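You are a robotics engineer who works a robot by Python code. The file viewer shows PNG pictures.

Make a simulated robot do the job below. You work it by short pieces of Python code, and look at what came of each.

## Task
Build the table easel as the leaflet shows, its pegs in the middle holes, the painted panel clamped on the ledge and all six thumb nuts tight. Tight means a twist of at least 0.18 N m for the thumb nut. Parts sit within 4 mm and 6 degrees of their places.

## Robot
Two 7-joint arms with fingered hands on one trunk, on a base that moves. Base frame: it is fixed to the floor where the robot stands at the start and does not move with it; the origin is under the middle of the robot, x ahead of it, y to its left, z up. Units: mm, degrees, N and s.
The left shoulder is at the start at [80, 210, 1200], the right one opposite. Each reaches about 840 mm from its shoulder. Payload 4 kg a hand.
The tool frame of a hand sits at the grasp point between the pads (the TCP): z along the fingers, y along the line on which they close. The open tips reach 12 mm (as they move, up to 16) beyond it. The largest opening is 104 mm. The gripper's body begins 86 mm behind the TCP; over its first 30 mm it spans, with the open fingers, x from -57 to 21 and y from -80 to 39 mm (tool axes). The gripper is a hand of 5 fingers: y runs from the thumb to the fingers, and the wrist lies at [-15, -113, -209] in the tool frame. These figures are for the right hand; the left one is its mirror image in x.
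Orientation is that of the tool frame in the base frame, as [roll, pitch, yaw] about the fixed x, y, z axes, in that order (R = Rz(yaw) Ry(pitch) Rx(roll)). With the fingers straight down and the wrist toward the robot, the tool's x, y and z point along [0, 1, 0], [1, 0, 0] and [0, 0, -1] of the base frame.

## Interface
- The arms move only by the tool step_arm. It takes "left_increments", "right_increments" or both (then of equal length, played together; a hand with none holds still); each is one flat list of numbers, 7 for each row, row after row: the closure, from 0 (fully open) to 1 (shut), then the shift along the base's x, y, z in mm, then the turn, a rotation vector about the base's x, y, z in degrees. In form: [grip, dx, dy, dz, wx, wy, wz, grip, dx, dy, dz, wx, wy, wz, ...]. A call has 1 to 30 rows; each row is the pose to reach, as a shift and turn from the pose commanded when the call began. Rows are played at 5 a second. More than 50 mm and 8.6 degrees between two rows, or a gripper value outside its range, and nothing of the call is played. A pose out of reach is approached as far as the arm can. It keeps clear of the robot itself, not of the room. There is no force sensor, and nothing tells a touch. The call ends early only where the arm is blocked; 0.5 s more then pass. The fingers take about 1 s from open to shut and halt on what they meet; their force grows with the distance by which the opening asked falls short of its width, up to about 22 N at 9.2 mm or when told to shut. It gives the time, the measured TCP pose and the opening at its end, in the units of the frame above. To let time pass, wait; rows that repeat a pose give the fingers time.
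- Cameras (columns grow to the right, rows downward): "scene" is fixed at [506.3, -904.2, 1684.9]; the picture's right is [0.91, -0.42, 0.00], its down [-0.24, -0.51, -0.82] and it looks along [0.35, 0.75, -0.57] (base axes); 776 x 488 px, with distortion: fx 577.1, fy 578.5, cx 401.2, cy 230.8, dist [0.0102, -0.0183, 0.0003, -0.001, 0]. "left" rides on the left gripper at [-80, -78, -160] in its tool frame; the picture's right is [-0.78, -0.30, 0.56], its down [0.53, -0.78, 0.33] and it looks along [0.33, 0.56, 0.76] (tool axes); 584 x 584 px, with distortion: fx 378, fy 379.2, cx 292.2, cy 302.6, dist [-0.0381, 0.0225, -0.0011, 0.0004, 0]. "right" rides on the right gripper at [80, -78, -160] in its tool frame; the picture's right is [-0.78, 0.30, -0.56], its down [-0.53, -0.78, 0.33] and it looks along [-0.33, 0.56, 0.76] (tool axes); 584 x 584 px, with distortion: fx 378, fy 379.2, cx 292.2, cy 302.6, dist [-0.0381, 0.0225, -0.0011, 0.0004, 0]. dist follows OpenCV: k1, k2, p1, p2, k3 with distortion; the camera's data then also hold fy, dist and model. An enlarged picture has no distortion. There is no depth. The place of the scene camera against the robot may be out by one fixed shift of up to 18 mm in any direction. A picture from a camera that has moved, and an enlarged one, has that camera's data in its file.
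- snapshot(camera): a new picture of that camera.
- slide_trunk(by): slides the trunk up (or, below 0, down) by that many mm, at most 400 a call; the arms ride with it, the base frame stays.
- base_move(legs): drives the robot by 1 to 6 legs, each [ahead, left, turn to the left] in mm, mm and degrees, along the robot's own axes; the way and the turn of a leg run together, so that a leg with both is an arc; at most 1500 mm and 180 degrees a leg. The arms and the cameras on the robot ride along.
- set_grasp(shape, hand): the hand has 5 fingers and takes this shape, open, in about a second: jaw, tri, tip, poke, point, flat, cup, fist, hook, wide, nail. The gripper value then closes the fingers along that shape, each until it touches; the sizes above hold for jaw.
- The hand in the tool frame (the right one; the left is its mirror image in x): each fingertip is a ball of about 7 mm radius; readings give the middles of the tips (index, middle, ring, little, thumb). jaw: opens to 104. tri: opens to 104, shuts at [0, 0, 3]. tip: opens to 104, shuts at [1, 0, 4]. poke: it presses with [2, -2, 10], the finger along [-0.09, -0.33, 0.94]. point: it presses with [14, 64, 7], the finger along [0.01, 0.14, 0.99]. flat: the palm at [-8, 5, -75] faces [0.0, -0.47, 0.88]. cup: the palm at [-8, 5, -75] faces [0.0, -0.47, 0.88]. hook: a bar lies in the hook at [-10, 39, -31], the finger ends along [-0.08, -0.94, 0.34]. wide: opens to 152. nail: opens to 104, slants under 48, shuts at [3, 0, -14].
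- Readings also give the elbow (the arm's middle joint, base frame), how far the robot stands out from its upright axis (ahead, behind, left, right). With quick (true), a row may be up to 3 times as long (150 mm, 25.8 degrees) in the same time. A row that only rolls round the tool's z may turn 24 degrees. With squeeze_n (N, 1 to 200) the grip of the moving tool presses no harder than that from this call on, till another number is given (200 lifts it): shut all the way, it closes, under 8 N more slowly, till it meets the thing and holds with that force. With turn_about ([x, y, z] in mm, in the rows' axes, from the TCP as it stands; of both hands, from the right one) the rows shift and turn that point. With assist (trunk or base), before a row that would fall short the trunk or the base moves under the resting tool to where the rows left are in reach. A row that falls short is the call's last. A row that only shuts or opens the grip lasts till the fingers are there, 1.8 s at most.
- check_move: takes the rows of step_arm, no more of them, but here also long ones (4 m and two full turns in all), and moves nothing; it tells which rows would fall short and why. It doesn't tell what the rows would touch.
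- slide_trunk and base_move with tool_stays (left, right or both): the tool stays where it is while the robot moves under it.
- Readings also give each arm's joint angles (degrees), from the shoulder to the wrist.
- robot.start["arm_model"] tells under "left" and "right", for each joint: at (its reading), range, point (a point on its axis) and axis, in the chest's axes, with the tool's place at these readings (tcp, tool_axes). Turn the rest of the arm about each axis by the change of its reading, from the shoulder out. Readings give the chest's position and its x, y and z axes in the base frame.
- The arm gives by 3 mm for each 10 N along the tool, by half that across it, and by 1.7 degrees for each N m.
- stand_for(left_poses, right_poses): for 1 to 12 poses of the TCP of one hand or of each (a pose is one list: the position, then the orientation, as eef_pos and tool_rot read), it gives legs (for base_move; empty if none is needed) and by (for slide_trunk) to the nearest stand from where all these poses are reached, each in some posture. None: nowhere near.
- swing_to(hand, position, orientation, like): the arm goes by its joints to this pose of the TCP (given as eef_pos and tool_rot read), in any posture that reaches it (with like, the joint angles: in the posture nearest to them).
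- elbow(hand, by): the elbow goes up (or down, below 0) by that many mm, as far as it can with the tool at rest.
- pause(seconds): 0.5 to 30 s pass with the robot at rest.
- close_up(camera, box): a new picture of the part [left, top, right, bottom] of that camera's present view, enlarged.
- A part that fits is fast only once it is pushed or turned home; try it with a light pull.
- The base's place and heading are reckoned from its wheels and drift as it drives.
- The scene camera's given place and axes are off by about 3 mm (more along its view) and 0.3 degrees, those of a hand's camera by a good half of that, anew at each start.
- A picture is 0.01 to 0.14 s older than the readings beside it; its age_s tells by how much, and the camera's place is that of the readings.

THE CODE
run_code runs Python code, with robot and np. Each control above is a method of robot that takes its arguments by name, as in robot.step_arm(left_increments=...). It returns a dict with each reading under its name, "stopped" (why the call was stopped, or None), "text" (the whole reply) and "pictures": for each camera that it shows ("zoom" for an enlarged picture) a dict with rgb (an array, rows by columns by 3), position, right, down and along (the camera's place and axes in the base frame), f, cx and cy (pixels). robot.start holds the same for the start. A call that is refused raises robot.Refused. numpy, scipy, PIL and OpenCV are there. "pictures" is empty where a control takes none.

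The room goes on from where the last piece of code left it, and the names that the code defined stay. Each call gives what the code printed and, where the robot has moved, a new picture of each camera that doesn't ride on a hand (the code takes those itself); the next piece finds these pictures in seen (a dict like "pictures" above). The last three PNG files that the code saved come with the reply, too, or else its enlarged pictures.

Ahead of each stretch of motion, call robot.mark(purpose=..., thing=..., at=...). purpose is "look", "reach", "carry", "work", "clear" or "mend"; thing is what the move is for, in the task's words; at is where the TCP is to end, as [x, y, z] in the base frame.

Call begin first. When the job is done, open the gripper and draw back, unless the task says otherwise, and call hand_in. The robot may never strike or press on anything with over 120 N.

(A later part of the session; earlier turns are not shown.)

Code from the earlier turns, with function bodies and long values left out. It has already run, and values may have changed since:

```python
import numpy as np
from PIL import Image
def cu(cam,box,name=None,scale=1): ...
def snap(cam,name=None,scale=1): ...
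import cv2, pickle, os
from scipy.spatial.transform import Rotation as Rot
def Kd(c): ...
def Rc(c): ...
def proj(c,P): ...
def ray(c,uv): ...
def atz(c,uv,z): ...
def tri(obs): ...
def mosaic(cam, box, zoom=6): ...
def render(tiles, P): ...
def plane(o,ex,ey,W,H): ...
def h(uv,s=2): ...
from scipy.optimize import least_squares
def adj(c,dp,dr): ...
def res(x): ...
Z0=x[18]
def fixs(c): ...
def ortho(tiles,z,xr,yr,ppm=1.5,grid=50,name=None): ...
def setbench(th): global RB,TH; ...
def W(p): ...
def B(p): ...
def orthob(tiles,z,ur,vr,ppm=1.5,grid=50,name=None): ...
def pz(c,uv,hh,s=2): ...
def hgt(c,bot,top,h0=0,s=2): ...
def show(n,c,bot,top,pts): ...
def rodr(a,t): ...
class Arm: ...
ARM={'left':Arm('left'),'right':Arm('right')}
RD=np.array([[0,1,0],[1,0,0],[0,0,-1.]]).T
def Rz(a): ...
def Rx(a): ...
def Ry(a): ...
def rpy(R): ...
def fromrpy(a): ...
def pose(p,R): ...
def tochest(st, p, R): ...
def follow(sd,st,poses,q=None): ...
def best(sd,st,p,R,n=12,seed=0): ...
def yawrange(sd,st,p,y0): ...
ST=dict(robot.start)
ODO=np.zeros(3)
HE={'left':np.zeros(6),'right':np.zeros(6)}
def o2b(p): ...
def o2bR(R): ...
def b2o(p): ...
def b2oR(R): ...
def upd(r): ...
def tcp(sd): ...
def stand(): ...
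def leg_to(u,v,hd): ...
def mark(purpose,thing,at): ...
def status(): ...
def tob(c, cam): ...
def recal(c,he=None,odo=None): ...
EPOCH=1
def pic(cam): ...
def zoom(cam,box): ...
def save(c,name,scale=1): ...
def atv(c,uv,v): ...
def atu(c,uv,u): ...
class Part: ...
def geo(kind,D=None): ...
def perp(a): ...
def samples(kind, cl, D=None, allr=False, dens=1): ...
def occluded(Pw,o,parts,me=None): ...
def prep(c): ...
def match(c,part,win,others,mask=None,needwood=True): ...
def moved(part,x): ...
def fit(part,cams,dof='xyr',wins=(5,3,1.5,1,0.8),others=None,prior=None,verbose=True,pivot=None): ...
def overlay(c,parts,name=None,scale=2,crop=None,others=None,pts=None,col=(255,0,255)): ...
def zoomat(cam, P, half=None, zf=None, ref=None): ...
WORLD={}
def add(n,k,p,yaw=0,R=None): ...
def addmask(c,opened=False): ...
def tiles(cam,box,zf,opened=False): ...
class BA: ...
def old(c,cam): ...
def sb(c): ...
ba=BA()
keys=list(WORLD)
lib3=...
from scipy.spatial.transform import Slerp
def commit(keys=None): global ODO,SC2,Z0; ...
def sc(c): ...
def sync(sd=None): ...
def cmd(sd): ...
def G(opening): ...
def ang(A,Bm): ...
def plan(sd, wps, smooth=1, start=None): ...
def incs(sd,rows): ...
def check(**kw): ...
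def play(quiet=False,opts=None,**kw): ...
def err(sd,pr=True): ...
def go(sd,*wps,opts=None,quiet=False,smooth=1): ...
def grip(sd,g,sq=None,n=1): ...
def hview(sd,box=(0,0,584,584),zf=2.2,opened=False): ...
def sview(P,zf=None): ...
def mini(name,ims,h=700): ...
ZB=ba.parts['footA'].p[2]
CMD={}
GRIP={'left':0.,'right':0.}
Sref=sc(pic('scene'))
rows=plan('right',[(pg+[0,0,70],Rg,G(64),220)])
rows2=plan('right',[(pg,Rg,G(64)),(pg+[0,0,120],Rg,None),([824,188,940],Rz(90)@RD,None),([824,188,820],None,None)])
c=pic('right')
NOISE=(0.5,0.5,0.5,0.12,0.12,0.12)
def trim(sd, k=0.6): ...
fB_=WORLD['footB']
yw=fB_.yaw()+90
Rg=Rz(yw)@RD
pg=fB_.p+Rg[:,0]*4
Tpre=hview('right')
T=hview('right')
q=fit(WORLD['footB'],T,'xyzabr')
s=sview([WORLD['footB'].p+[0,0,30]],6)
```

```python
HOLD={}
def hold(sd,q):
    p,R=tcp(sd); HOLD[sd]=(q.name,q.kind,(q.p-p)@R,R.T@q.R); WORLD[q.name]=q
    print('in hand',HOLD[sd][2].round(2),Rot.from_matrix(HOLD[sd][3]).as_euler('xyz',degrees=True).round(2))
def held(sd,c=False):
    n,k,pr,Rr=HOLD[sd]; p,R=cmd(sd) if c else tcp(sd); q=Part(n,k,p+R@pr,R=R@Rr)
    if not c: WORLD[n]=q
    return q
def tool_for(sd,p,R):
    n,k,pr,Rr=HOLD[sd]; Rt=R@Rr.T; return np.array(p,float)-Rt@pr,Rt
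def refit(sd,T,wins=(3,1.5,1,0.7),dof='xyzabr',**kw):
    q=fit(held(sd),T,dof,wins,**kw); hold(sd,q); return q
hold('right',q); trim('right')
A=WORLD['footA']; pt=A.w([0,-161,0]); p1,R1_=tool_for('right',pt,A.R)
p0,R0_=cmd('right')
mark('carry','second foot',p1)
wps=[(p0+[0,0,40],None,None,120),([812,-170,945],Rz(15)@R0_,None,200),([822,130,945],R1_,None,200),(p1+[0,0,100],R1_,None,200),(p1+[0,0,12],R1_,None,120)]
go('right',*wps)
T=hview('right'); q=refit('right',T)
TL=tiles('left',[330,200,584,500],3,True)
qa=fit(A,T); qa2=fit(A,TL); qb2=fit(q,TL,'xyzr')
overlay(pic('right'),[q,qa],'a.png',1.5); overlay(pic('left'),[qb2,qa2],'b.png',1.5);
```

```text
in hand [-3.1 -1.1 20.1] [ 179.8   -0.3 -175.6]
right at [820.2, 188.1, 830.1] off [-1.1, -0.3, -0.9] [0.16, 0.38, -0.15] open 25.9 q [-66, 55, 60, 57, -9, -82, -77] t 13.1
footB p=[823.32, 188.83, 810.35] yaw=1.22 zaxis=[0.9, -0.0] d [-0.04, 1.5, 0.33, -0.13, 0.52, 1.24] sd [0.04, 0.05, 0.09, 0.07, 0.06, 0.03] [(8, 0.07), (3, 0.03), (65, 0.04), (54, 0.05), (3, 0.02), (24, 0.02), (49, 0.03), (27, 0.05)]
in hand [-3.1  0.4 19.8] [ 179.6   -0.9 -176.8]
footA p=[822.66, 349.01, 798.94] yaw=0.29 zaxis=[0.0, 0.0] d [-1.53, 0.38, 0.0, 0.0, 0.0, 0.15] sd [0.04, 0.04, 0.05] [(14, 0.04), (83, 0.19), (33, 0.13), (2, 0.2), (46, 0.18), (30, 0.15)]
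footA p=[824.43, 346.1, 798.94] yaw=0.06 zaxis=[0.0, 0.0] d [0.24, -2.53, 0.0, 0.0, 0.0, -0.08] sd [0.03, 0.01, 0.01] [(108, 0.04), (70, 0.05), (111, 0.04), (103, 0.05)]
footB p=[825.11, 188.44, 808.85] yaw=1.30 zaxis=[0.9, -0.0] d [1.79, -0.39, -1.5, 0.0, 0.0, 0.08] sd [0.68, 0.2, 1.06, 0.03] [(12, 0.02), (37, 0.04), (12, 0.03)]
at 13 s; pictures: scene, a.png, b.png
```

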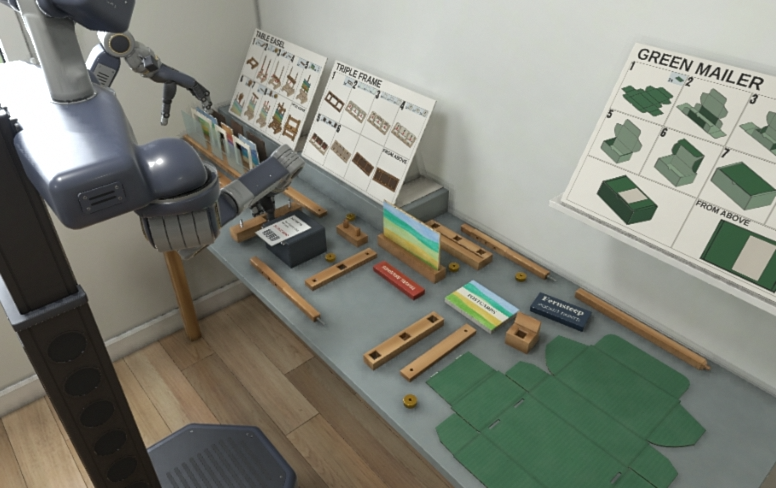

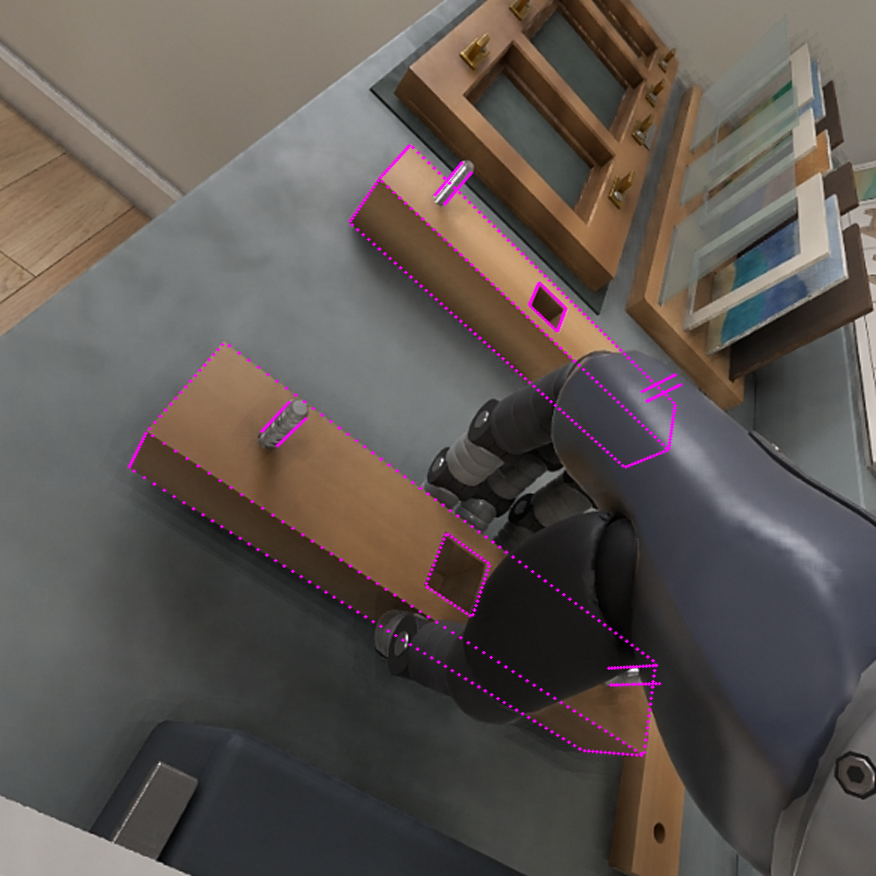

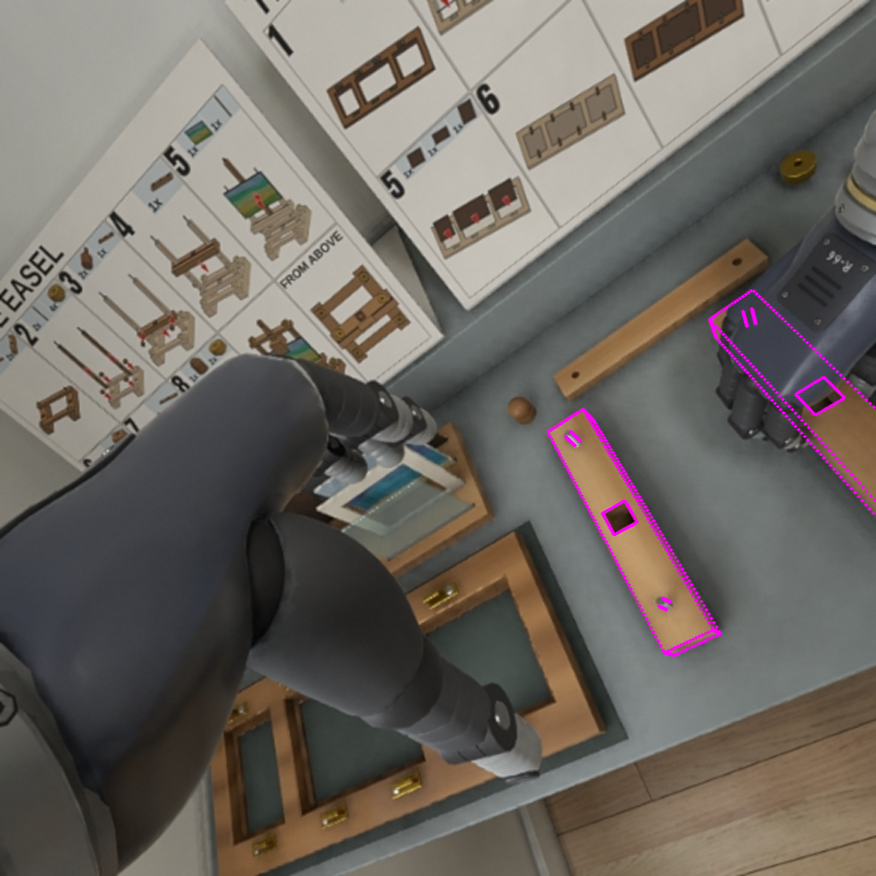

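```python
lib4=r'''
def withnoise(c,x):
    return recal(c,HE[c['cam']]+x)
def localize(T,parts,wins=(3,1.5,0.8),noise=(0.7,0.7,0.7,0.2,0.2,0.2),verbose=True,others=None):
    parts=[WORLD[p] if isinstance(p,str) else p for p in parts]; x=np.zeros(6); pr=np.array(noise)
    others=list(WORLD.values()) if others is None else others
    for c in T: prep(c)
    for w in wins:
        M=[]
        for c in T:
            cc=withnoise(c,x)
            for q in parts:
                m=match(cc,q,w,others)
                if m and len(m['idx'])>3: M.append((c,q.w(m['P']),m,q.name))
        if not M: print('localize: no match'); return T
        def f(y):
            cs={id(c):withnoise(c,y) for c in T}; out=[]
            for c,Pw,m,n in M:
                e=((proj(cs[id(c)],Pw)-m['m'])*m['n']).sum(1)/m['sig']; k=max(1.5,w*1.2)
                out.append(np.sign(e)*k*np.sqrt(np.log1p((e/k)**2))*0.5)
            return np.concatenate(out+[y/pr])
        x=least_squares(f,x).x
    if verbose:
        st={}
        for c,Pw,m,n in M: st.setdefault(n,[]).extend(np.abs(((proj(withnoise(c,x),Pw)-m['m'])*m['n']).sum(1)/m['ppm']))
        print('loc',T[0]['cam'],x.round(2).tolist(),{k:(len(v),round(float(np.median(v)),2)) for k,v in st.items()})
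    out=[withnoise(c,x) for c in T]
    for c in out: c['x']=x
    return out
def same(c,T): return withnoise(c,T[0]['x']) if 'x' in T[0] else c
def corr(sd,q,p,R,pivot=(0,0,0)):
    # commanded tool pose that brings the held part q (as measured) to pose p,R
    pc,Rc_=cmd(sd); D=R@q.R.T
    return np.array(p,float)+D@(pc-q.p),D@Rc_
def rel(a,b):
    return ((b.p-a.p)@a.R).round(2).tolist(),Rot.from_matrix(a.R.T@b.R).as_euler('xyz',degrees=True).round(2).tolist()
def learn(T,names):
    ks=[]
    for n in names:
        k=KEY.get(n,n); ks.append(k)
    ba.addview(T,ks,NOISE)
KEY={}
'''
exec(lib4)
stat=[k for k in keys if k!='footB']
learn(T,stat); learn(TL,stat); learn(Tpre,keys)
for w in(2,1,0.8): ba.step(w,1)
ba.report(('sc','he','odo1','z','v')); commit({k:k for k in stat})
Tl=localize(T,['footA','bar1','printer']); q=fit(held('right'),Tl,'xyzabr'); print(rel(WORLD['footA'],q))
print(rel(fit(WORLD['footA'],Tl,'xyzabr'),q))
```

```text
2 {0: (5273, 0.09), 1: (2073, 0.34), 2: (843, 0.11), 3: (1181, 0.05), 4: (1776, 0.08), 5: (1710, 0.35), 6: (266, 0.31), 7: (314, 0.34), 8: (1291, 0.75)}
1 {0: (5100, 0.1), 1: (2066, 0.35), 2: (831, 0.13), 3: (1180, 0.05), 4: (1747, 0.09), 5: (1614, 0.17), 6: (299, 0.12), 7: (286, 0.09), 8: (1272, 0.18)}
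0.8 {0: (5069, 0.09), 1: (2067, 0.35), 2: (830, 0.12), 3: (1178, 0.05), 4: (1742, 0.08), 5: (1596, 0.11), 6: (302, 0.05), 7: (289, 0.05), 8: (1285, 0.08)}
sc [3.0, 0.65, -3.43, 0.11, 0.05, 0.0] +- [1.09, 0.91, 1.29, 0.01, 0.02, 0.06]
z [0.9] +- [1.19]
heleft [-0.61, -0.55, -2.02, 0.12, -0.11, -0.01] +- [0.66, 0.66, 1.17, 0.08, 0.07, 0.09]
heright [1.5, 2.74, 1.76, 0.11, -0.08, -0.03] +- [0.45, 0.47, 1.16, 0.05, 0.05, 0.08]
odo1 [8.0, -2.18, -0.32] +- [0.55, 0.63, 0.07]
v0 [0.0, 0.0, 0.0, 0.0, 0.0, 0.0] +- [0.5, 0.5, 0.5, 0.12, 0.12, 0.12]
v1 [0.11, -0.68, -0.97, -0.03, -0.07, 0.06] +- [0.45, 0.46, 0.41, 0.07, 0.07, 0.08]
v2 [0.18, 0.82, -0.37, 0.01, 0.06, 0.18] +- [0.43, 0.44, 0.36, 0.06, 0.06, 0.07]
v3 [-0.02, 0.51, 0.77, 0.08, 0.06, -0.04] +- [0.41, 0.41, 0.38, 0.07, 0.07, 0.07]
v4 [0.24, 0.47, -0.39, 0.0, -0.06, -0.08] +- [0.38, 0.36, 0.28, 0.06, 0.06, 0.06]
v5 [0.14, -0.11, 0.74, -0.03, -0.01, -0.1] +- [0.3, 0.28, 0.27, 0.06, 0.06, 0.06]
v6 [-0.34, 0.46, 0.75, 0.04, -0.03, 0.06] +- [0.46, 0.45, 0.32, 0.07, 0.07, 0.07]
v7 [-0.14, 0.12, 0.02, 0.02, -0.04, -0.02] +- [0.45, 0.42, 0.4, 0.08, 0.08, 0.08]
v8 [-0.09, -1.41, -0.57, 0.04, 0.01, -0.07] +- [0.29, 0.28, 0.27, 0.05, 0.05, 0.06]
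loc right [-1.02, 0.37, 1.19, -0.02, -0.01, -0.1] {'footA': (206, 0.04), 'printer': (43, 0.04), 'bar1': (59, 0.08)}
footB p=[824.51, 190.05, 809.14] yaw=1.37 zaxis=[0.9, -0.0] d [2.1, 0.78, -1.21, 0.03, -0.03, 0.16] sd [0.04, 0.05, 0.1, 0.07, 0.06, 0.03] [(8, 0.05), (3, 0.01), (65, 0.04), (54, 0.04), (3, 0.03), (24, 0.02), (49, 0.03), (27, 0.07)]
([0.43, -157.35, 9.62], [0.06, 0.87, 1.21])
footA p=[823.67, 346.95, 799.81] yaw=0.19 zaxis=[0.0, 0.1] d [0.02, -0.45, 0.29, -0.14, 0.0, 0.04] sd [0.09, 0.26, 0.17, 0.08, 0.15, 0.21] [(14, 0.04), (83, 0.02), (33, 0.03), (2, 0.01), (46, 0.02), (30, 0.02)]
([0.31, -156.93, 8.94], [0.21, 0.86, 1.18])
at 13 s; pictures: none, as the robot has not moved
```

```python
A=WORLD['footA']; pt=A.w([0,-161,0]); p1,R1_=corr('right',q,pt,A.R)
go('right',(p1+[0,0,3],R1_,None,40),(p1+[0,0,-0.8],R1_,None,20),smooth=0)
T=hview('right'); Tl=localize(T,['footA','bar1','printer']); q.p=pt.copy(); q.R=A.R.copy(); q=fit(q,Tl,'xyzabr',(3,1.5,1,0.7)); print(rel(A,q))
```

```text
right at [818.0, 187.3, 820.8] off [-1.6, 2.0, 0.3] [0.26, 0.55, 0.26] open 25.6 q [-68, 54, 62, 58, -9, -80, -78] t 13.8
loc right [-1.11, 0.57, -0.14, -0.05, 0.02, 0.04] {'footA': (206, 0.05), 'printer': (55, 0.06), 'bar1': (56, 0.07)}
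footB p=[824.34, 187.31, 800.02] yaw=2.05 zaxis=[0.4, 0.1] d [0.26, 0.92, 0.49, -0.14, 0.4, 1.9] sd [0.04, 0.05, 0.09, 0.07, 0.05, 0.02] [(6, 0.05), (2, 0.02), (65, 0.04), (54, 0.04), (3, 0.02), (24, 0.02), (48, 0.02), (27, 0.04)]
([0.26, -160.08, 0.49], [-0.13, 0.41, 1.9])
at 14 s; pictures: scene, 179_zoom.png, 180_zoom.png, 181_zoom.png
```

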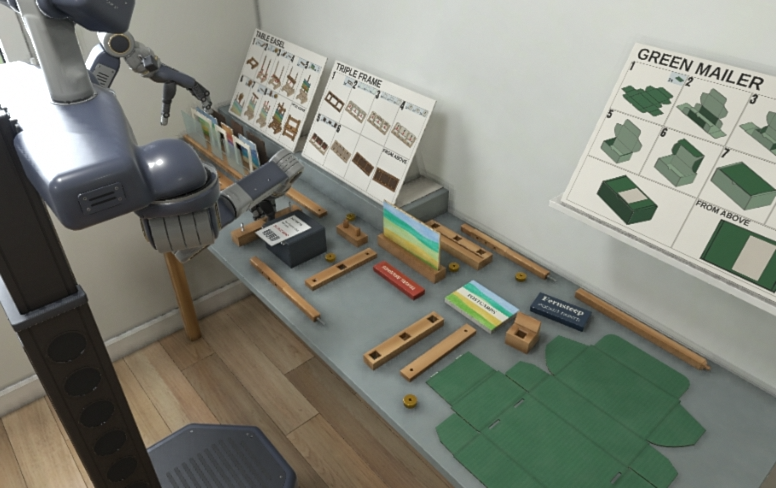

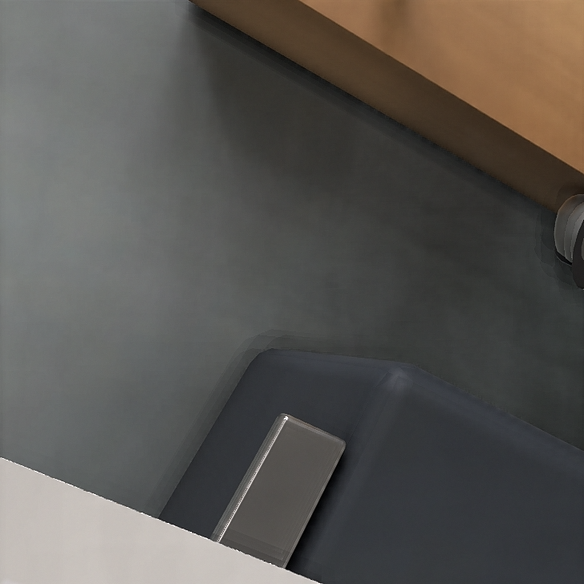

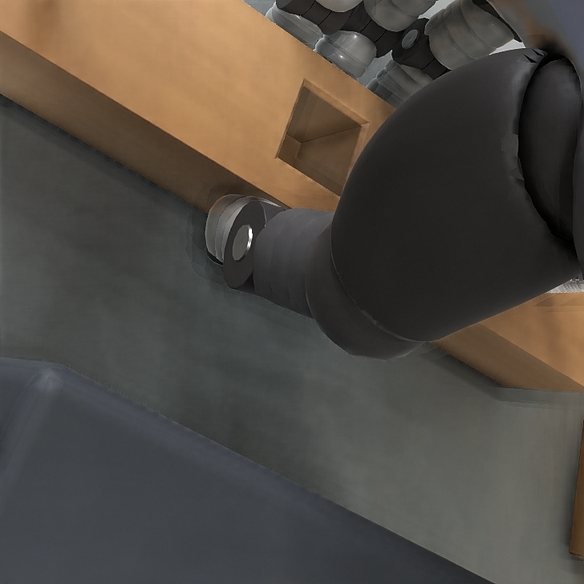

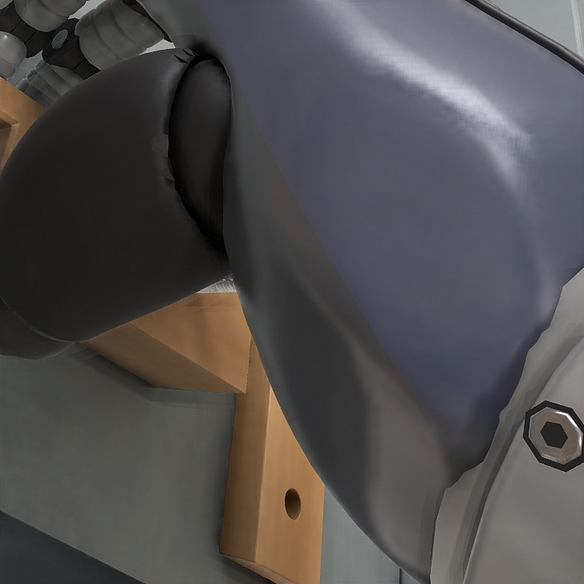

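```python
print(HOLD['right'][2],Rot.from_matrix(HOLD['right'][3]).as_euler('xyz',degrees=True))
q2=refit('right',T); print(ST['right_fingertips'])
def blank(): Image.new('RGB',(8,8)).save('z.png')
overlay(same(pic('right'),Tl),[q,A],'a.png',1.5);
```

```text
[-3.1  0.4 19.8] [ 179.6   -0.9 -176.8]
footB p=[823.3, 186.59, 799.83] yaw=2.09 zaxis=[0.4, 0.2] d [1.94, -1.47, -1.26, -0.25, 0.18, 1.68] sd [0.04, 0.05, 0.09, 0.07, 0.05, 0.02] [(6, 0.05), (2, 0.02), (66, 0.04), (54, 0.04), (3, 0.02), (24, 0.02), (48, 0.02), (27, 0.05)]
in hand [-5.  -1.2 21. ] [ 179.4   -1.1 -178.5]
[[6.7, 19.9, 4.7], [-11.5, 20.2, 4.0], [-27.0, 19.9, -0.3], [-43.4, 16.5, -12.3], [-0.5, -25.2, 2.4]]
at 14 s; pictures: a.png
```

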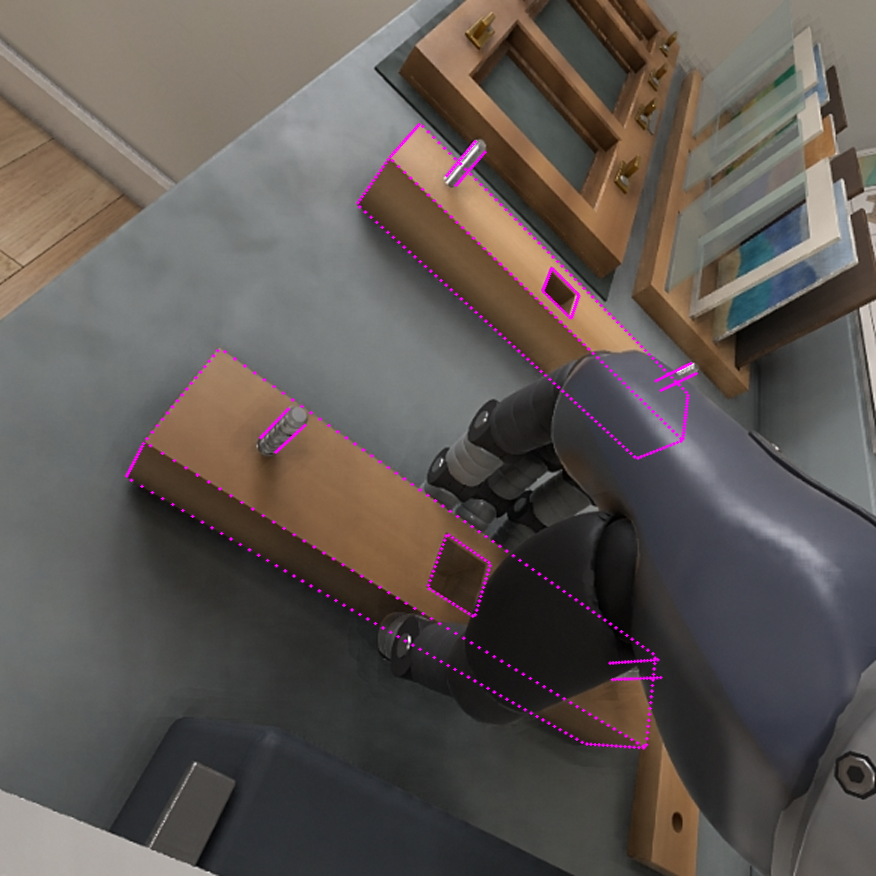

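```python
pt=A.w([0,-161,0.5]); p1,R1_=corr('right',q,pt,Rz(-1.9)@q.R)
go('right',(p1+[0,0,2],R1_,None,10,5),(p1+[0,0,2],R1_,None,10,5,0.2),(p1+[0,0,-0.5],R1_,None,12),smooth=0)
T=hview('right'); Tl=localize(T,['footA','bar1','printer']); q.p=pt.copy(); q.R=A.R.copy(); q=fit(q,Tl,'xyzabr',(3,1.5,1,0.7)); print(rel(A,q)); refit('right',T); print(ST['right_fingertips']); blank()
```

```text
right at [818.3, 185.6, 821.1] off [-1.0, 1.0, 1.1] [-0.01, 0.33, 0.16] open 25.7 q [-68, 53, 62, 59, -10, -79, -76] t 14.9
loc right [-1.47, 1.0, 0.95, -0.12, -0.01, -0.03] {'footA': (216, 0.04), 'printer': (55, 0.03), 'bar1': (58, 0.06)}
footB p=[824.41, 186.25, 799.35] yaw=-0.20 zaxis=[-0.0, 0.3] d [0.33, -0.15, -0.67, -0.33, -0.02, -0.36] sd [0.04, 0.05, 0.09, 0.07, 0.05, 0.02] [(8, 0.04), (2, 0.02), (65, 0.04), (54, 0.05), (2, 0.02), (24, 0.02), (48, 0.03), (26, 0.04)]
([0.33, -161.15, -0.17], [-0.33, -0.02, -0.36])
footB p=[822.96, 184.78, 800.09] yaw=-0.24 zaxis=[-0.0, 0.4] d [-0.69, 0.25, -0.06, 0.03, -0.19, -0.32] sd [0.04, 0.05, 0.09, 0.07, 0.05, 0.02] [(8, 0.04), (2, 0.02), (65, 0.04), (54, 0.05), (2, 0.03), (24, 0.02), (48, 0.03), (26, 0.04)]
in hand [-4.3 -1.  21.1] [ 179.4   -0.9 -178.2]
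[[6.7, 19.9, 4.7], [-11.5, 20.2, 4.0], [-27.0, 19.9, -0.3], [-42.8, 15.4, -11.9], [0.2, -25.0, 2.7]]
at 15 s; pictures: scene, z.png
```

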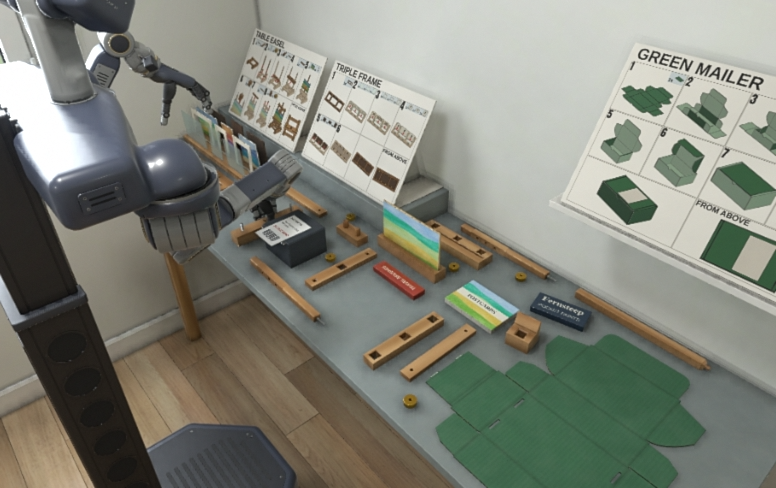

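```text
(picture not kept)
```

```python
p0,R0_=cmd('right')
mark('clear','second foot',p0)
play(right=[(p0+[0,0,-1.5],R0_,1.0),(p0+[0,0,-1.5],R0_,G(58))])
T=hview('right'); Tl=localize(T,['footA','bar1','printer']); q=fit(q,Tl,'xyr',(3,1.5,1,0.7)); print(rel(A,q)); print(ST['right_fingertips']); WORLD['footB']=q; 
overlay(same(pic('right'),Tl),[q,A],'a.png',1.2);
```

```text
right at [817.9, 184.9, 818.7] off [-1.4, 0.3, 0.2] [-0.02, 0.43, 0.16] open 58.3 q [-68, 53, 62, 59, -9, -79, -76] t 16.5
loc right [-1.09, 2.0, 1.23, -0.05, -0.09, 0.03] {'footA': (220, 0.05), 'printer': (59, 0.03), 'bar1': (57, 0.08)}
footB p=[824.68, 186.05, 799.35] yaw=-0.32 zaxis=[-0.0, 0.3] d [0.27, -0.2, 0.0, 0.0, 0.0, -0.12] sd [0.03, 0.02, 0.02] [(8, 0.05), (3, 0.01), (66, 0.05), (56, 0.03), (3, 0.03), (25, 0.03), (48, 0.03), (23, 0.08)]
([0.59, -161.35, -0.17], [-0.33, -0.02, -0.47])
[[5.9, 35.6, 3.6], [-10.9, 36.1, 3.8], [-27.2, 36.0, 0.5], [-41.7, 38.5, -12.1], [0.5, -38.7, 3.2]]
at 17 s; pictures: scene, a.png
```

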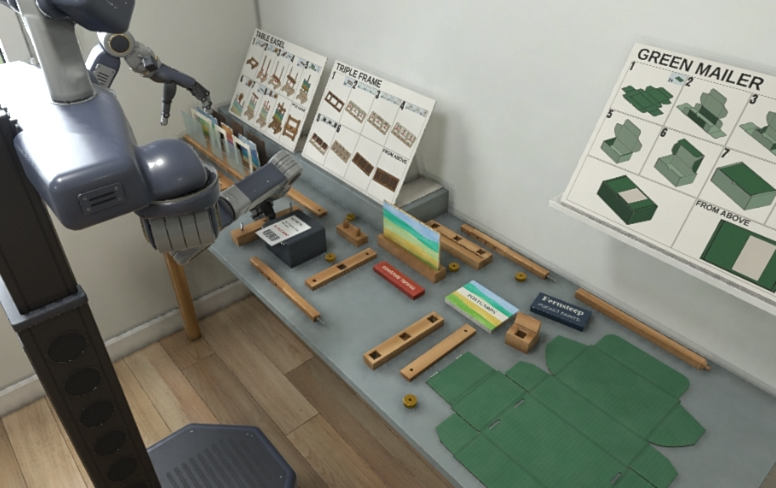

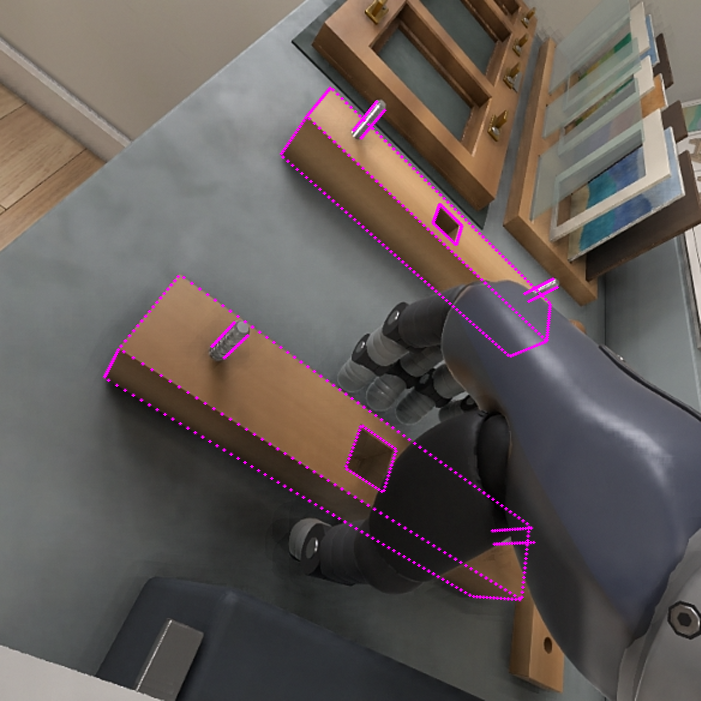

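```python
WORLD['footB'].R=Rz(WORLD['footB'].yaw()); WORLD['footB'].p[2]=Z0; HOLD.pop('right')
def shape(sd,s):
    upd(robot.set_grasp(shape=s,hand=sd)); GRIP[sd]=0.; print(sd,s,ST[sd+'_opening'],ST[sd+'_fingertips'])
b1=WORLD['bar1']; b2=WORLD['bar2']
Rl=Rz(b1.yaw())@RD; pl=b1.p-Rl[:,0]*2; pl[2]=Z0+11
Rr=Rz(b2.yaw())@RD; pr=b2.p+Rr[:,0]*2; pr[2]=Z0+11
mark('reach','cross bars',pl)
shape('left','tri')
trim('right',0.5); p0,R0_=cmd('right')
rr=plan('right',[(p0+[0,0,110],None,None,180),([830,60,960],None,None,220),([850,-380,940],Rr,None,220),(pr+[0,0,80],Rr,None,200)])
rl=plan('left',[(None,None,None,1,1,0.8),([900,270,980],Rl,G(70),180),(pl+[0,0,55],Rl,G(52),150)])
check(left=rl,right=rr)
play(left=rl,right=rr)
print(ST['left_fingertips'])
TL=hview('left'); TR=hview('right')
stat=[k for k in keys if k!='footB']
learn(TL,stat); learn(TR,stat)
for w in(3,2,1,0.8): ba.step(w,1)
ba.report(('sc','he','odo1','z','v9','v10')); commit({k:k for k in stat})
Tl=localize(TL,stat); Tr=localize(TR,stat)
mini('a.png',[overlay(same(pic('left'),Tl),WORLD.values()),overlay(same(pic('right'),Tr),WORLD.values())],800)
```

```text
left tri 101.8 [[-9.0, 58.2, 3.0], [9.0, 59.2, 4.3], [26.1, -7.0, -52.3], [36.8, -8.9, -56.7], [0.6, -58.7, 1.9]]
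left hand would fall short: row 10, 11, 12, 13, 14, 15, 16, 17, 18, 19, 20 (row 10: joint 1, 2 at its end (1 is at the shoulder); short by 9.0 mm and 0.0 degrees; another posture of the arm reaches the last pose; with assist the robot looks for a place from which the rows are in reach)
left fingertips at the last pose, as now bent (base frame): [[911.0, 512.0, 864.0], [906.0, 530.0, 863.0], [838.0, 526.0, 920.0], [833.0, 535.0, 924.0], [797.0, 485.0, 865.0]]
right fingertips at the last pose, as now bent (base frame): [[917.0, -152.0, 887.0], [934.0, -147.0, 887.0], [949.0, -142.0, 890.0], [962.0, -135.0, 903.0], [946.0, -220.0, 888.0]]
left at [871.3, 284.0, 998.2] off [-100.2, 44.5, 132.7] [0.1, -0.2, -0.12] open 74.4 q [-106, -66, 109, 112, 54, -83, 28] t 20.7
right at [837.4, -71.9, 952.8] off [-12.1, 371.5, 62.3] [0.22, -0.8, -0.01] open 58.2 q [-55, 78, 87, 94, -46, -115, -121] t 20.7
[[-9.2, 43.7, 4.2], [8.4, 43.6, 3.9], [24.9, -8.2, -56.0], [37.5, -8.1, -61.9], [-0.1, -45.4, 2.5]]
3 {0: (5305, 0.1), 1: (2080, 0.37), 2: (854, 0.13), 3: (1182, 0.05), 4: (1782, 0.08), 5: (1791, 0.09), 6: (327, 0.06), 7: (400, 0.08), 8: (1341, 0.07), 9: (898, 1.08), 10: (2074, 1.52)}
2 {0: (5273, 0.11), 1: (2080, 0.37), 2: (846, 0.13), 3: (1182, 0.06), 4: (1782, 0.09), 5: (1766, 0.07), 6: (324, 0.04), 7: (317, 0.13), 8: (1340, 0.07), 9: (898, 0.07), 10: (2066, 0.44)}
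1 {0: (5159, 0.1), 1: (2070, 0.36), 2: (829, 0.12), 3: (1179, 0.05), 4: (1748, 0.09), 5: (1697, 0.06), 6: (313, 0.05), 7: (287, 0.07), 8: (1326, 0.07), 9: (895, 0.05), 10: (1892, 0.17)}
0.8 {0: (5132, 0.1), 1: (2069, 0.37), 2: (829, 0.12), 3: (1179, 0.05), 4: (1742, 0.08), 5: (1692, 0.05), 6: (313, 0.04), 7: (287, 0.05), 8: (1307, 0.06), 9: (895, 0.05), 10: (1893, 0.12)}
sc [1.97, 0.35, -3.17, 0.1, 0.05, -0.01] +- [1.02, 0.81, 1.27, 0.01, 0.01, 0.06]
z [0.67] +- [1.18]
heleft [-0.85, -0.9, -1.91, 0.14, -0.09, 0.03] +- [0.58, 0.59, 1.16, 0.07, 0.06, 0.08]
heright [0.88, 1.81, 1.68, 0.11, -0.04, -0.02] +- [0.35, 0.36, 1.16, 0.05, 0.05, 0.07]
odo1 [8.2, -1.47, -0.28] +- [0.53, 0.6, 0.06]
v9 [0.17, 0.02, 0.08, 0.04, 0.1, -0.02] +- [0.39, 0.38, 0.33, 0.07, 0.07, 0.06]
v10 [-0.31, 0.38, -0.57, -0.02, -0.06, 0.07] +- [0.37, 0.35, 0.24, 0.05, 0.05, 0.05]
loc left [0.12, 0.06, 0.06, 0.05, 0.1, -0.03] {'bar1': (420, 0.05), 'nut3': (137, 0.12), 'footA': (284, 0.03), 'fin': (54, 0.04)}
loc right [-0.72, 0.32, -0.56, -0.03, -0.02, 0.06] {'footA': (262, 0.06), 'up1': (140, 0.17), 'printer': (297, 0.19), 'bar1': (318, 0.12), 'fin': (112, 0.14), 'top': (202, 0.05), 'nut2': (293, 0.14), 'pegblock': (134, 0.04), 'brush': (46, 0.12), 'holder': (49, 0.14), 'panel': (53, 0.04)}
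at 21 s; pictures: scene, a.png
```

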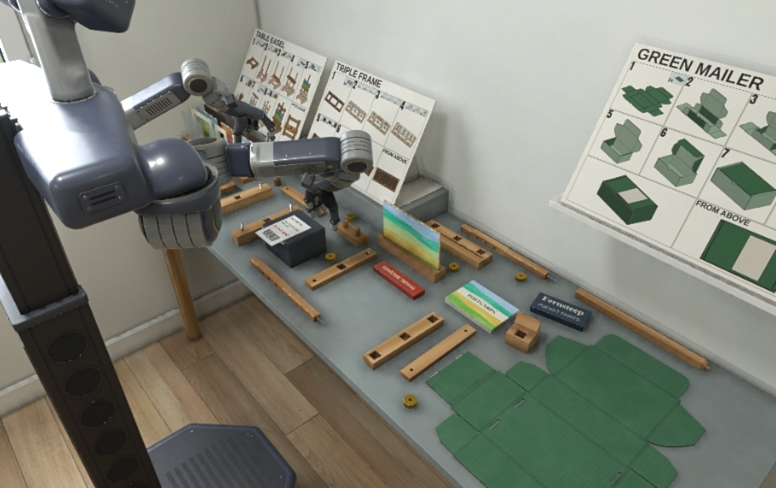

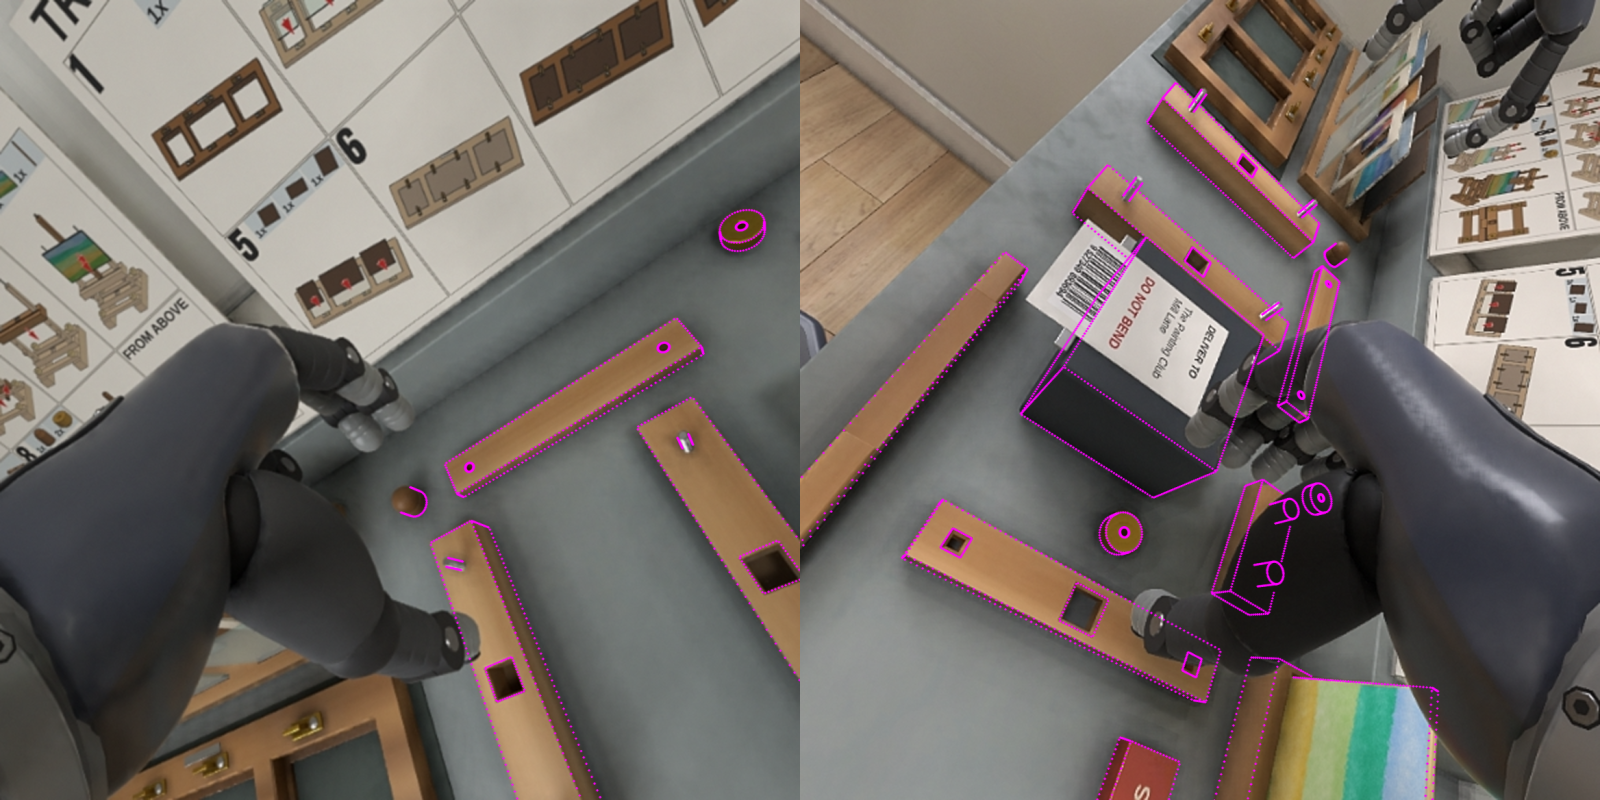

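```python
sync()
_play=play
def play(quiet=False,opts=None,chk=True,**kw):
    n=max(len(r) for r in kw.values()); kw={sd:r+[r[-1]]*(n-len(r)) for sd,r in kw.items()}
    if chk and n>1:
        st=int(np.ceil(n/30)); t=robot.check_move(**{sd+'_increments':incs(sd,rows[::-1][::st][::-1]) for sd,rows in kw.items()})['text']
        if 'every row is in reach' not in t: print(t); raise RuntimeError('not in reach; nothing moved')
    nch=int(np.ceil(n/30)); ed=np.linspace(0,n,nch+1).round().astype(int)
    for a,b in zip(ed[:-1],ed[1:]):
        r=upd(robot.step_arm(**{sd+'_increments':incs(sd,rows[a:b]) for sd,rows in kw.items()},**(opts or {})))
        for sd,rows in kw.items(): CMD[sd]=(b2o(rows[b-1][0]),b2oR(rows[b-1][1])); GRIP[sd]=rows[b-1][2]
        bad=[sd for sd in kw if np.linalg.norm(err(sd,False)[0])>12 or np.linalg.norm(err(sd,False)[1])>6]
        if r.get('stopped') or bad:
            print(r['text'][-900:]); 
            for sd in kw: err(sd); sync(sd)
            raise RuntimeError('stopped')
    if not quiet:
        for sd in kw: err(sd)
    return r
def fkb(sd,q,st=None):
    st=stand() if st is None else st; p,R,Ps,As=ARM[sd].fk(q,True); Rh=Rz(st[2]); o=np.array([st[0],st[1],st[3]])
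    return Rh@p+o,Rh@R,Ps@Rh.T+o
def swingpred(sd,q1,n=8):
    q0=np.array(ST[sd+'_joint angles'])
    for t in np.linspace(0,1,n+1):
        p,R,Ps=fkb(sd,q0+t*(q1-q0)); print('  tcp',p.round(),'z',R[:,2].round(2).tolist(),'elb',Ps[3].round(),'wr',Ps[5].round())
st=stand()
for p,R in [([880,230,960],Ry(-30)@RD),([900,240,950],Ry(-20)@RD)]:
    q,e=ARM['left'].ik(*tochest(st,p,R),[0,10,0,115,0,-60,0],center=0); print(q,e); swingpred('left',q)
```

```text
[ 10.6  -0.3   7.4 124.   19.4 -59.4 -17.4] 2.6120901329944647e-13
  tcp [ 867.  280. 1001.] z [0.01, 0.0, -1.0] elb [ 530.  444. 1074.] wr [ 752.  293. 1209.]
  tcp [810. 317. 918.] z [-0.12, -0.0, -0.99] elb [ 459.  431. 1040.] wr [ 722.  324. 1139.]
  tcp [754. 315. 853.] z [-0.2, -0.06, -0.98] elb [ 400.  398. 1008.] wr [ 685.  331. 1081.]
  tcp [719. 285. 811.] z [-0.22, -0.13, -0.97] elb [360. 350. 980.] wr [ 654.  319. 1038.]
  tcp [714. 242. 795.] z [-0.17, -0.2, -0.96] elb [342. 295. 955.] wr [ 637.  294. 1015.]
  tcp [739. 205. 804.] z [-0.05, -0.25, -0.97] elb [347. 242. 935.] wr [ 637.  267. 1010.]
  tcp [785. 188. 837.] z [0.12, -0.24, -0.96] elb [371. 200. 918.] wr [ 648.  248. 1023.]
  tcp [837. 197. 891.] z [0.31, -0.16, -0.94] elb [408. 175. 907.] wr [ 664.  241. 1049.]
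  tcp [880. 230. 960.] z [0.5, -0.0, -0.87] elb [451. 171. 901.] wr [ 677.  245. 1084.]
[ 10.8  11.9   7.  117.1  14.5 -74.2 -15.1] 5.428019772182216e-13
  tcp [ 867.  280. 1001.] z [0.01, 0.0, -1.0] elb [ 530.  444. 1074.] wr [ 752.  293. 1209.]
  tcp [804. 318. 908.] z [-0.16, -0.02, -0.99] elb [ 459.  427. 1033.] wr [ 724.  325. 1133.]
  tcp [743. 311. 838.] z [-0.27, -0.09, -0.96] elb [403. 387. 996.] wr [ 689.  331. 1069.]
  tcp [707. 273. 794.] z [-0.31, -0.18, -0.93] elb [369. 333. 965.] wr [ 663.  314. 1024.]
  tcp [707. 224. 778.] z [-0.27, -0.26, -0.93] elb [360. 275. 938.] wr [ 654.  286. 1002.]
  tcp [740. 185. 789.] z [-0.17, -0.3, -0.94] elb [377. 222. 918.] wr [ 664.  259. 1003.]
  tcp [794. 172. 825.] z [-0.02, -0.28, -0.96] elb [414. 186. 905.] wr [ 685.  244. 1024.]
  tcp [853. 192. 880.] z [0.17, -0.19, -0.97] elb [463. 172. 900.] wr [ 707.  243. 1061.]
  tcp [900. 240. 950.] z [0.34, -0.0, -0.94] elb [514. 183. 903.] wr [ 722.  255. 1108.]
at 21 s; pictures: none, as the robot has not moved
```

```python
b1=WORLD['bar1']; b2=WORLD['bar2']
Rr=Rz(b2.yaw())@RD; pr=b2.p+Rr[:,0]*2; pr[2]=Z0+11
rr=plan('right',[([850,-380,940],Rr,None,220),(pr+[0,0,70],Rr,None,200)])
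rl=plan('left',[([860,240,965],Ry(-30)@RD,G(52),180)])
play(left=rl,right=rr)
r=upd(robot.elbow(hand='left',by=-250)); status(); blank()
```

```text
left at [861.4, 239.7, 965.1] off [1.4, -0.3, 0.1] [0.1, 0.4, -0.48] open 52.0 q [-71, -34, 76, 128, 19, -49, 17] t 24.1
right at [846.5, -443.7, 883.5] off [-2.3, -0.1, 3.2] [-0.0, -0.0, 0.04] open 58.2 q [14, 90, 117, 56, -92, -103, -159] t 24.1
left [861.5 239.1 965.4] rot [  0.1 -29.7  -0.3] open 52.0 tri q [-56, -12, 73, 128, 24, -58, -9] elb [421.0, 225.0, 905.0]
right [ 847.7 -444.2  882.5] rot [-0.   0.  91.2] open 58.2 jaw q [14, 90, 117, 56, -92, -103, -159] elb [771.0, -296.0, 1212.0]
stand [ 393.4  -31.4    0.  1200. ] t 25.2
at 25 s; pictures: scene, z.png
```

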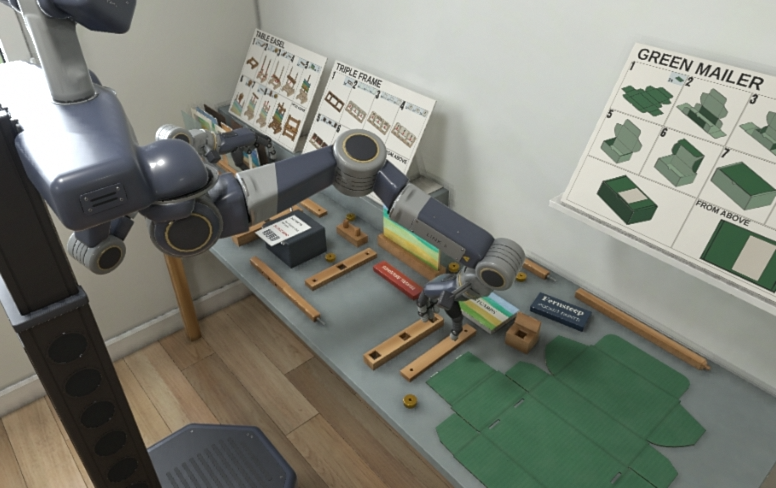

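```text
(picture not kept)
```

```python
sync('left')
Rl=Rz(b1.yaw())@RD; pl=b1.p-Rl[:,0]*2; pl[2]=Z0+11
rl=plan('left',[(pl+[0,0,55],Rl,G(52),150)])
check(left=rl)
rl2=plan('left',[([940,200,930],Ry(-20)@Rl,G(52),150),(pl+[0,0,55],Rl,G(52),150)])
check(left=rl2); blank()
```

```text
every row is in reach
left fingertips at the last pose, as now bent (base frame): [[887.0, 506.0, 862.0], [882.0, 523.0, 862.0], [839.0, 526.0, 920.0], [834.0, 536.0, 927.0], [821.0, 494.0, 862.0]]
every row is in reach
left fingertips at the last pose, as now bent (base frame): [[887.0, 506.0, 862.0], [882.0, 523.0, 862.0], [839.0, 526.0, 920.0], [834.0, 536.0, 927.0], [821.0, 494.0, 862.0]]
at 25 s; pictures: scene, z.png
```

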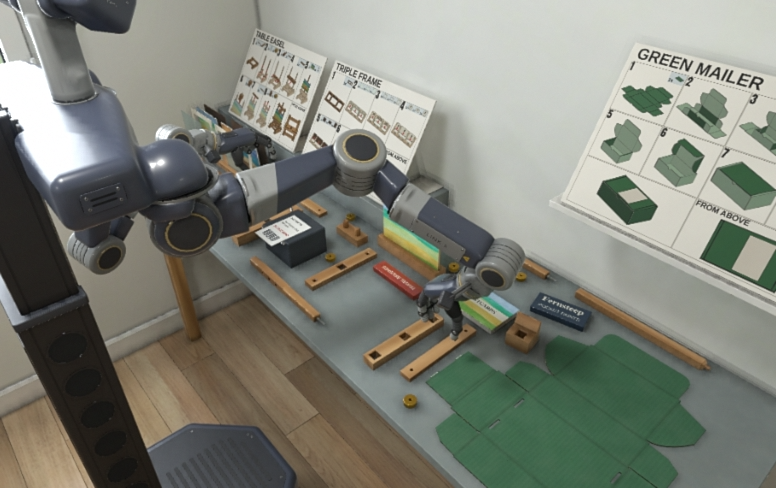

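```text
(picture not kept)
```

```python
mark('reach','cross bars',pl)
play(left=rl); shape('right','tri'); print(ST['left_fingertips'])
TL=hview('left'); TR=hview('right')
learn(TL,stat); learn(TR,stat)
for w in(3,2,1,0.8): ba.step(w,1)
ba.report(('sc','he','odo1','z','v11','v12')); commit({k:k for k in stat})
Tl=localize(TL,stat); Tr=localize(TR,stat)
mini('a.png',[overlay(same(pic('left'),Tl),WORLD.values()),overlay(same(pic('right'),Tr),WORLD.values())],700)
```

```text
left at [969.1, 239.5, 867.2] off [-1.9, 0.0, 1.9] [-0.1, -0.2, 0.22] open 52.0 q [-28, 42, 59, 88, -16, -77, -34] t 27.0
right tri 96.0 [[7.9, 55.9, 4.3], [-8.9, 58.1, 3.6], [-25.1, -7.6, -50.4], [-37.2, -9.0, -57.6], [0.5, -59.1, 0.7]]
[[-8.5, 33.5, 4.0], [9.2, 33.4, 3.4], [24.7, -6.7, -54.9], [36.7, -8.6, -61.9], [0.2, -34.0, 3.4]]
3 {0: (5294, 0.1), 1: (2086, 0.38), 2: (853, 0.12), 3: (1182, 0.05), 4: (1789, 0.08), 5: (1793, 0.06), 6: (325, 0.05), 7: (405, 0.09), 8: (1341, 0.06), 9: (899, 0.05), 10: (2149, 0.13), 11: (436, 0.27), 12: (2592, 0.97)}
2 {0: (5263, 0.11), 1: (2074, 0.41), 2: (844, 0.12), 3: (1182, 0.06), 4: (1782, 0.1), 5: (1763, 0.06), 6: (327, 0.07), 7: (317, 0.15), 8: (1334, 0.08), 9: (899, 0.05), 10: (2038, 0.11), 11: (438, 0.04), 12: (2657, 0.31)}
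1 {0: (5149, 0.1), 1: (2070, 0.41), 2: (831, 0.12), 3: (1179, 0.05), 4: (1744, 0.09), 5: (1717, 0.06), 6: (316, 0.07), 7: (288, 0.07), 8: (1312, 0.08), 9: (895, 0.05), 10: (1933, 0.1), 11: (437, 0.04), 12: (2602, 0.18)}
0.8 {0: (5151, 0.1), 1: (2069, 0.4), 2: (830, 0.12), 3: (1179, 0.05), 4: (1740, 0.08), 5: (1694, 0.05), 6: (316, 0.06), 7: (286, 0.05), 8: (1295, 0.06), 9: (895, 0.05), 10: (1930, 0.08), 11: (437, 0.03), 12: (2601, 0.13)}
sc [1.69, 1.31, -2.61, 0.08, 0.07, -0.01] +- [0.95, 0.69, 1.23, 0.01, 0.01, 0.05]
z [1.06] +- [1.17]
heleft [-0.77, -1.33, -1.61, 0.13, -0.1, 0.06] +- [0.51, 0.53, 1.15, 0.06, 0.06, 0.07]
heright [1.28, 1.17, 1.5, 0.09, -0.05, -0.01] +- [0.31, 0.31, 1.15, 0.04, 0.05, 0.06]
odo1 [8.13, -1.4, -0.24] +- [0.51, 0.59, 0.06]
v11 [0.36, 0.04, 0.31, 0.06, 0.05, 0.01] +- [0.36, 0.36, 0.31, 0.08, 0.07, 0.06]
v12 [0.07, -0.99, -0.34, -0.02, -0.08, -0.02] +- [0.39, 0.34, 0.22, 0.05, 0.05, 0.05]
loc left [0.38, 0.14, 0.26, 0.09, 0.04, 0.01] {'nut3': (109, 0.11), 'bar1': (244, 0.03), 'footA': (58, 0.04), 'fin': (26, 0.03)}
loc right [0.02, -1.03, -0.49, -0.02, -0.07, -0.03] {'rail': (285, 0.04), 'up1': (149, 0.09), 'footA': (49, 0.18), 'top': (286, 0.07), 'nut2': (151, 0.31), 'pegblock': (177, 0.06), 'printer': (237, 0.59), 'brush': (254, 0.1), 'bar1': (171, 0.12), 'nut3': (67, 0.33), 'holder': (66, 0.17), 'panel': (164, 0.12), 'peg1': (34, 0.11), 'peg2': (37, 0.3), 'fin': (17, 0.11), 'bar2': (267, 0.05), 'cards': (130, 0.09), 'clamp': (33, 0.13), 'paints': (19, 0.34)}
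at 42 s; pictures: scene, a.png
```

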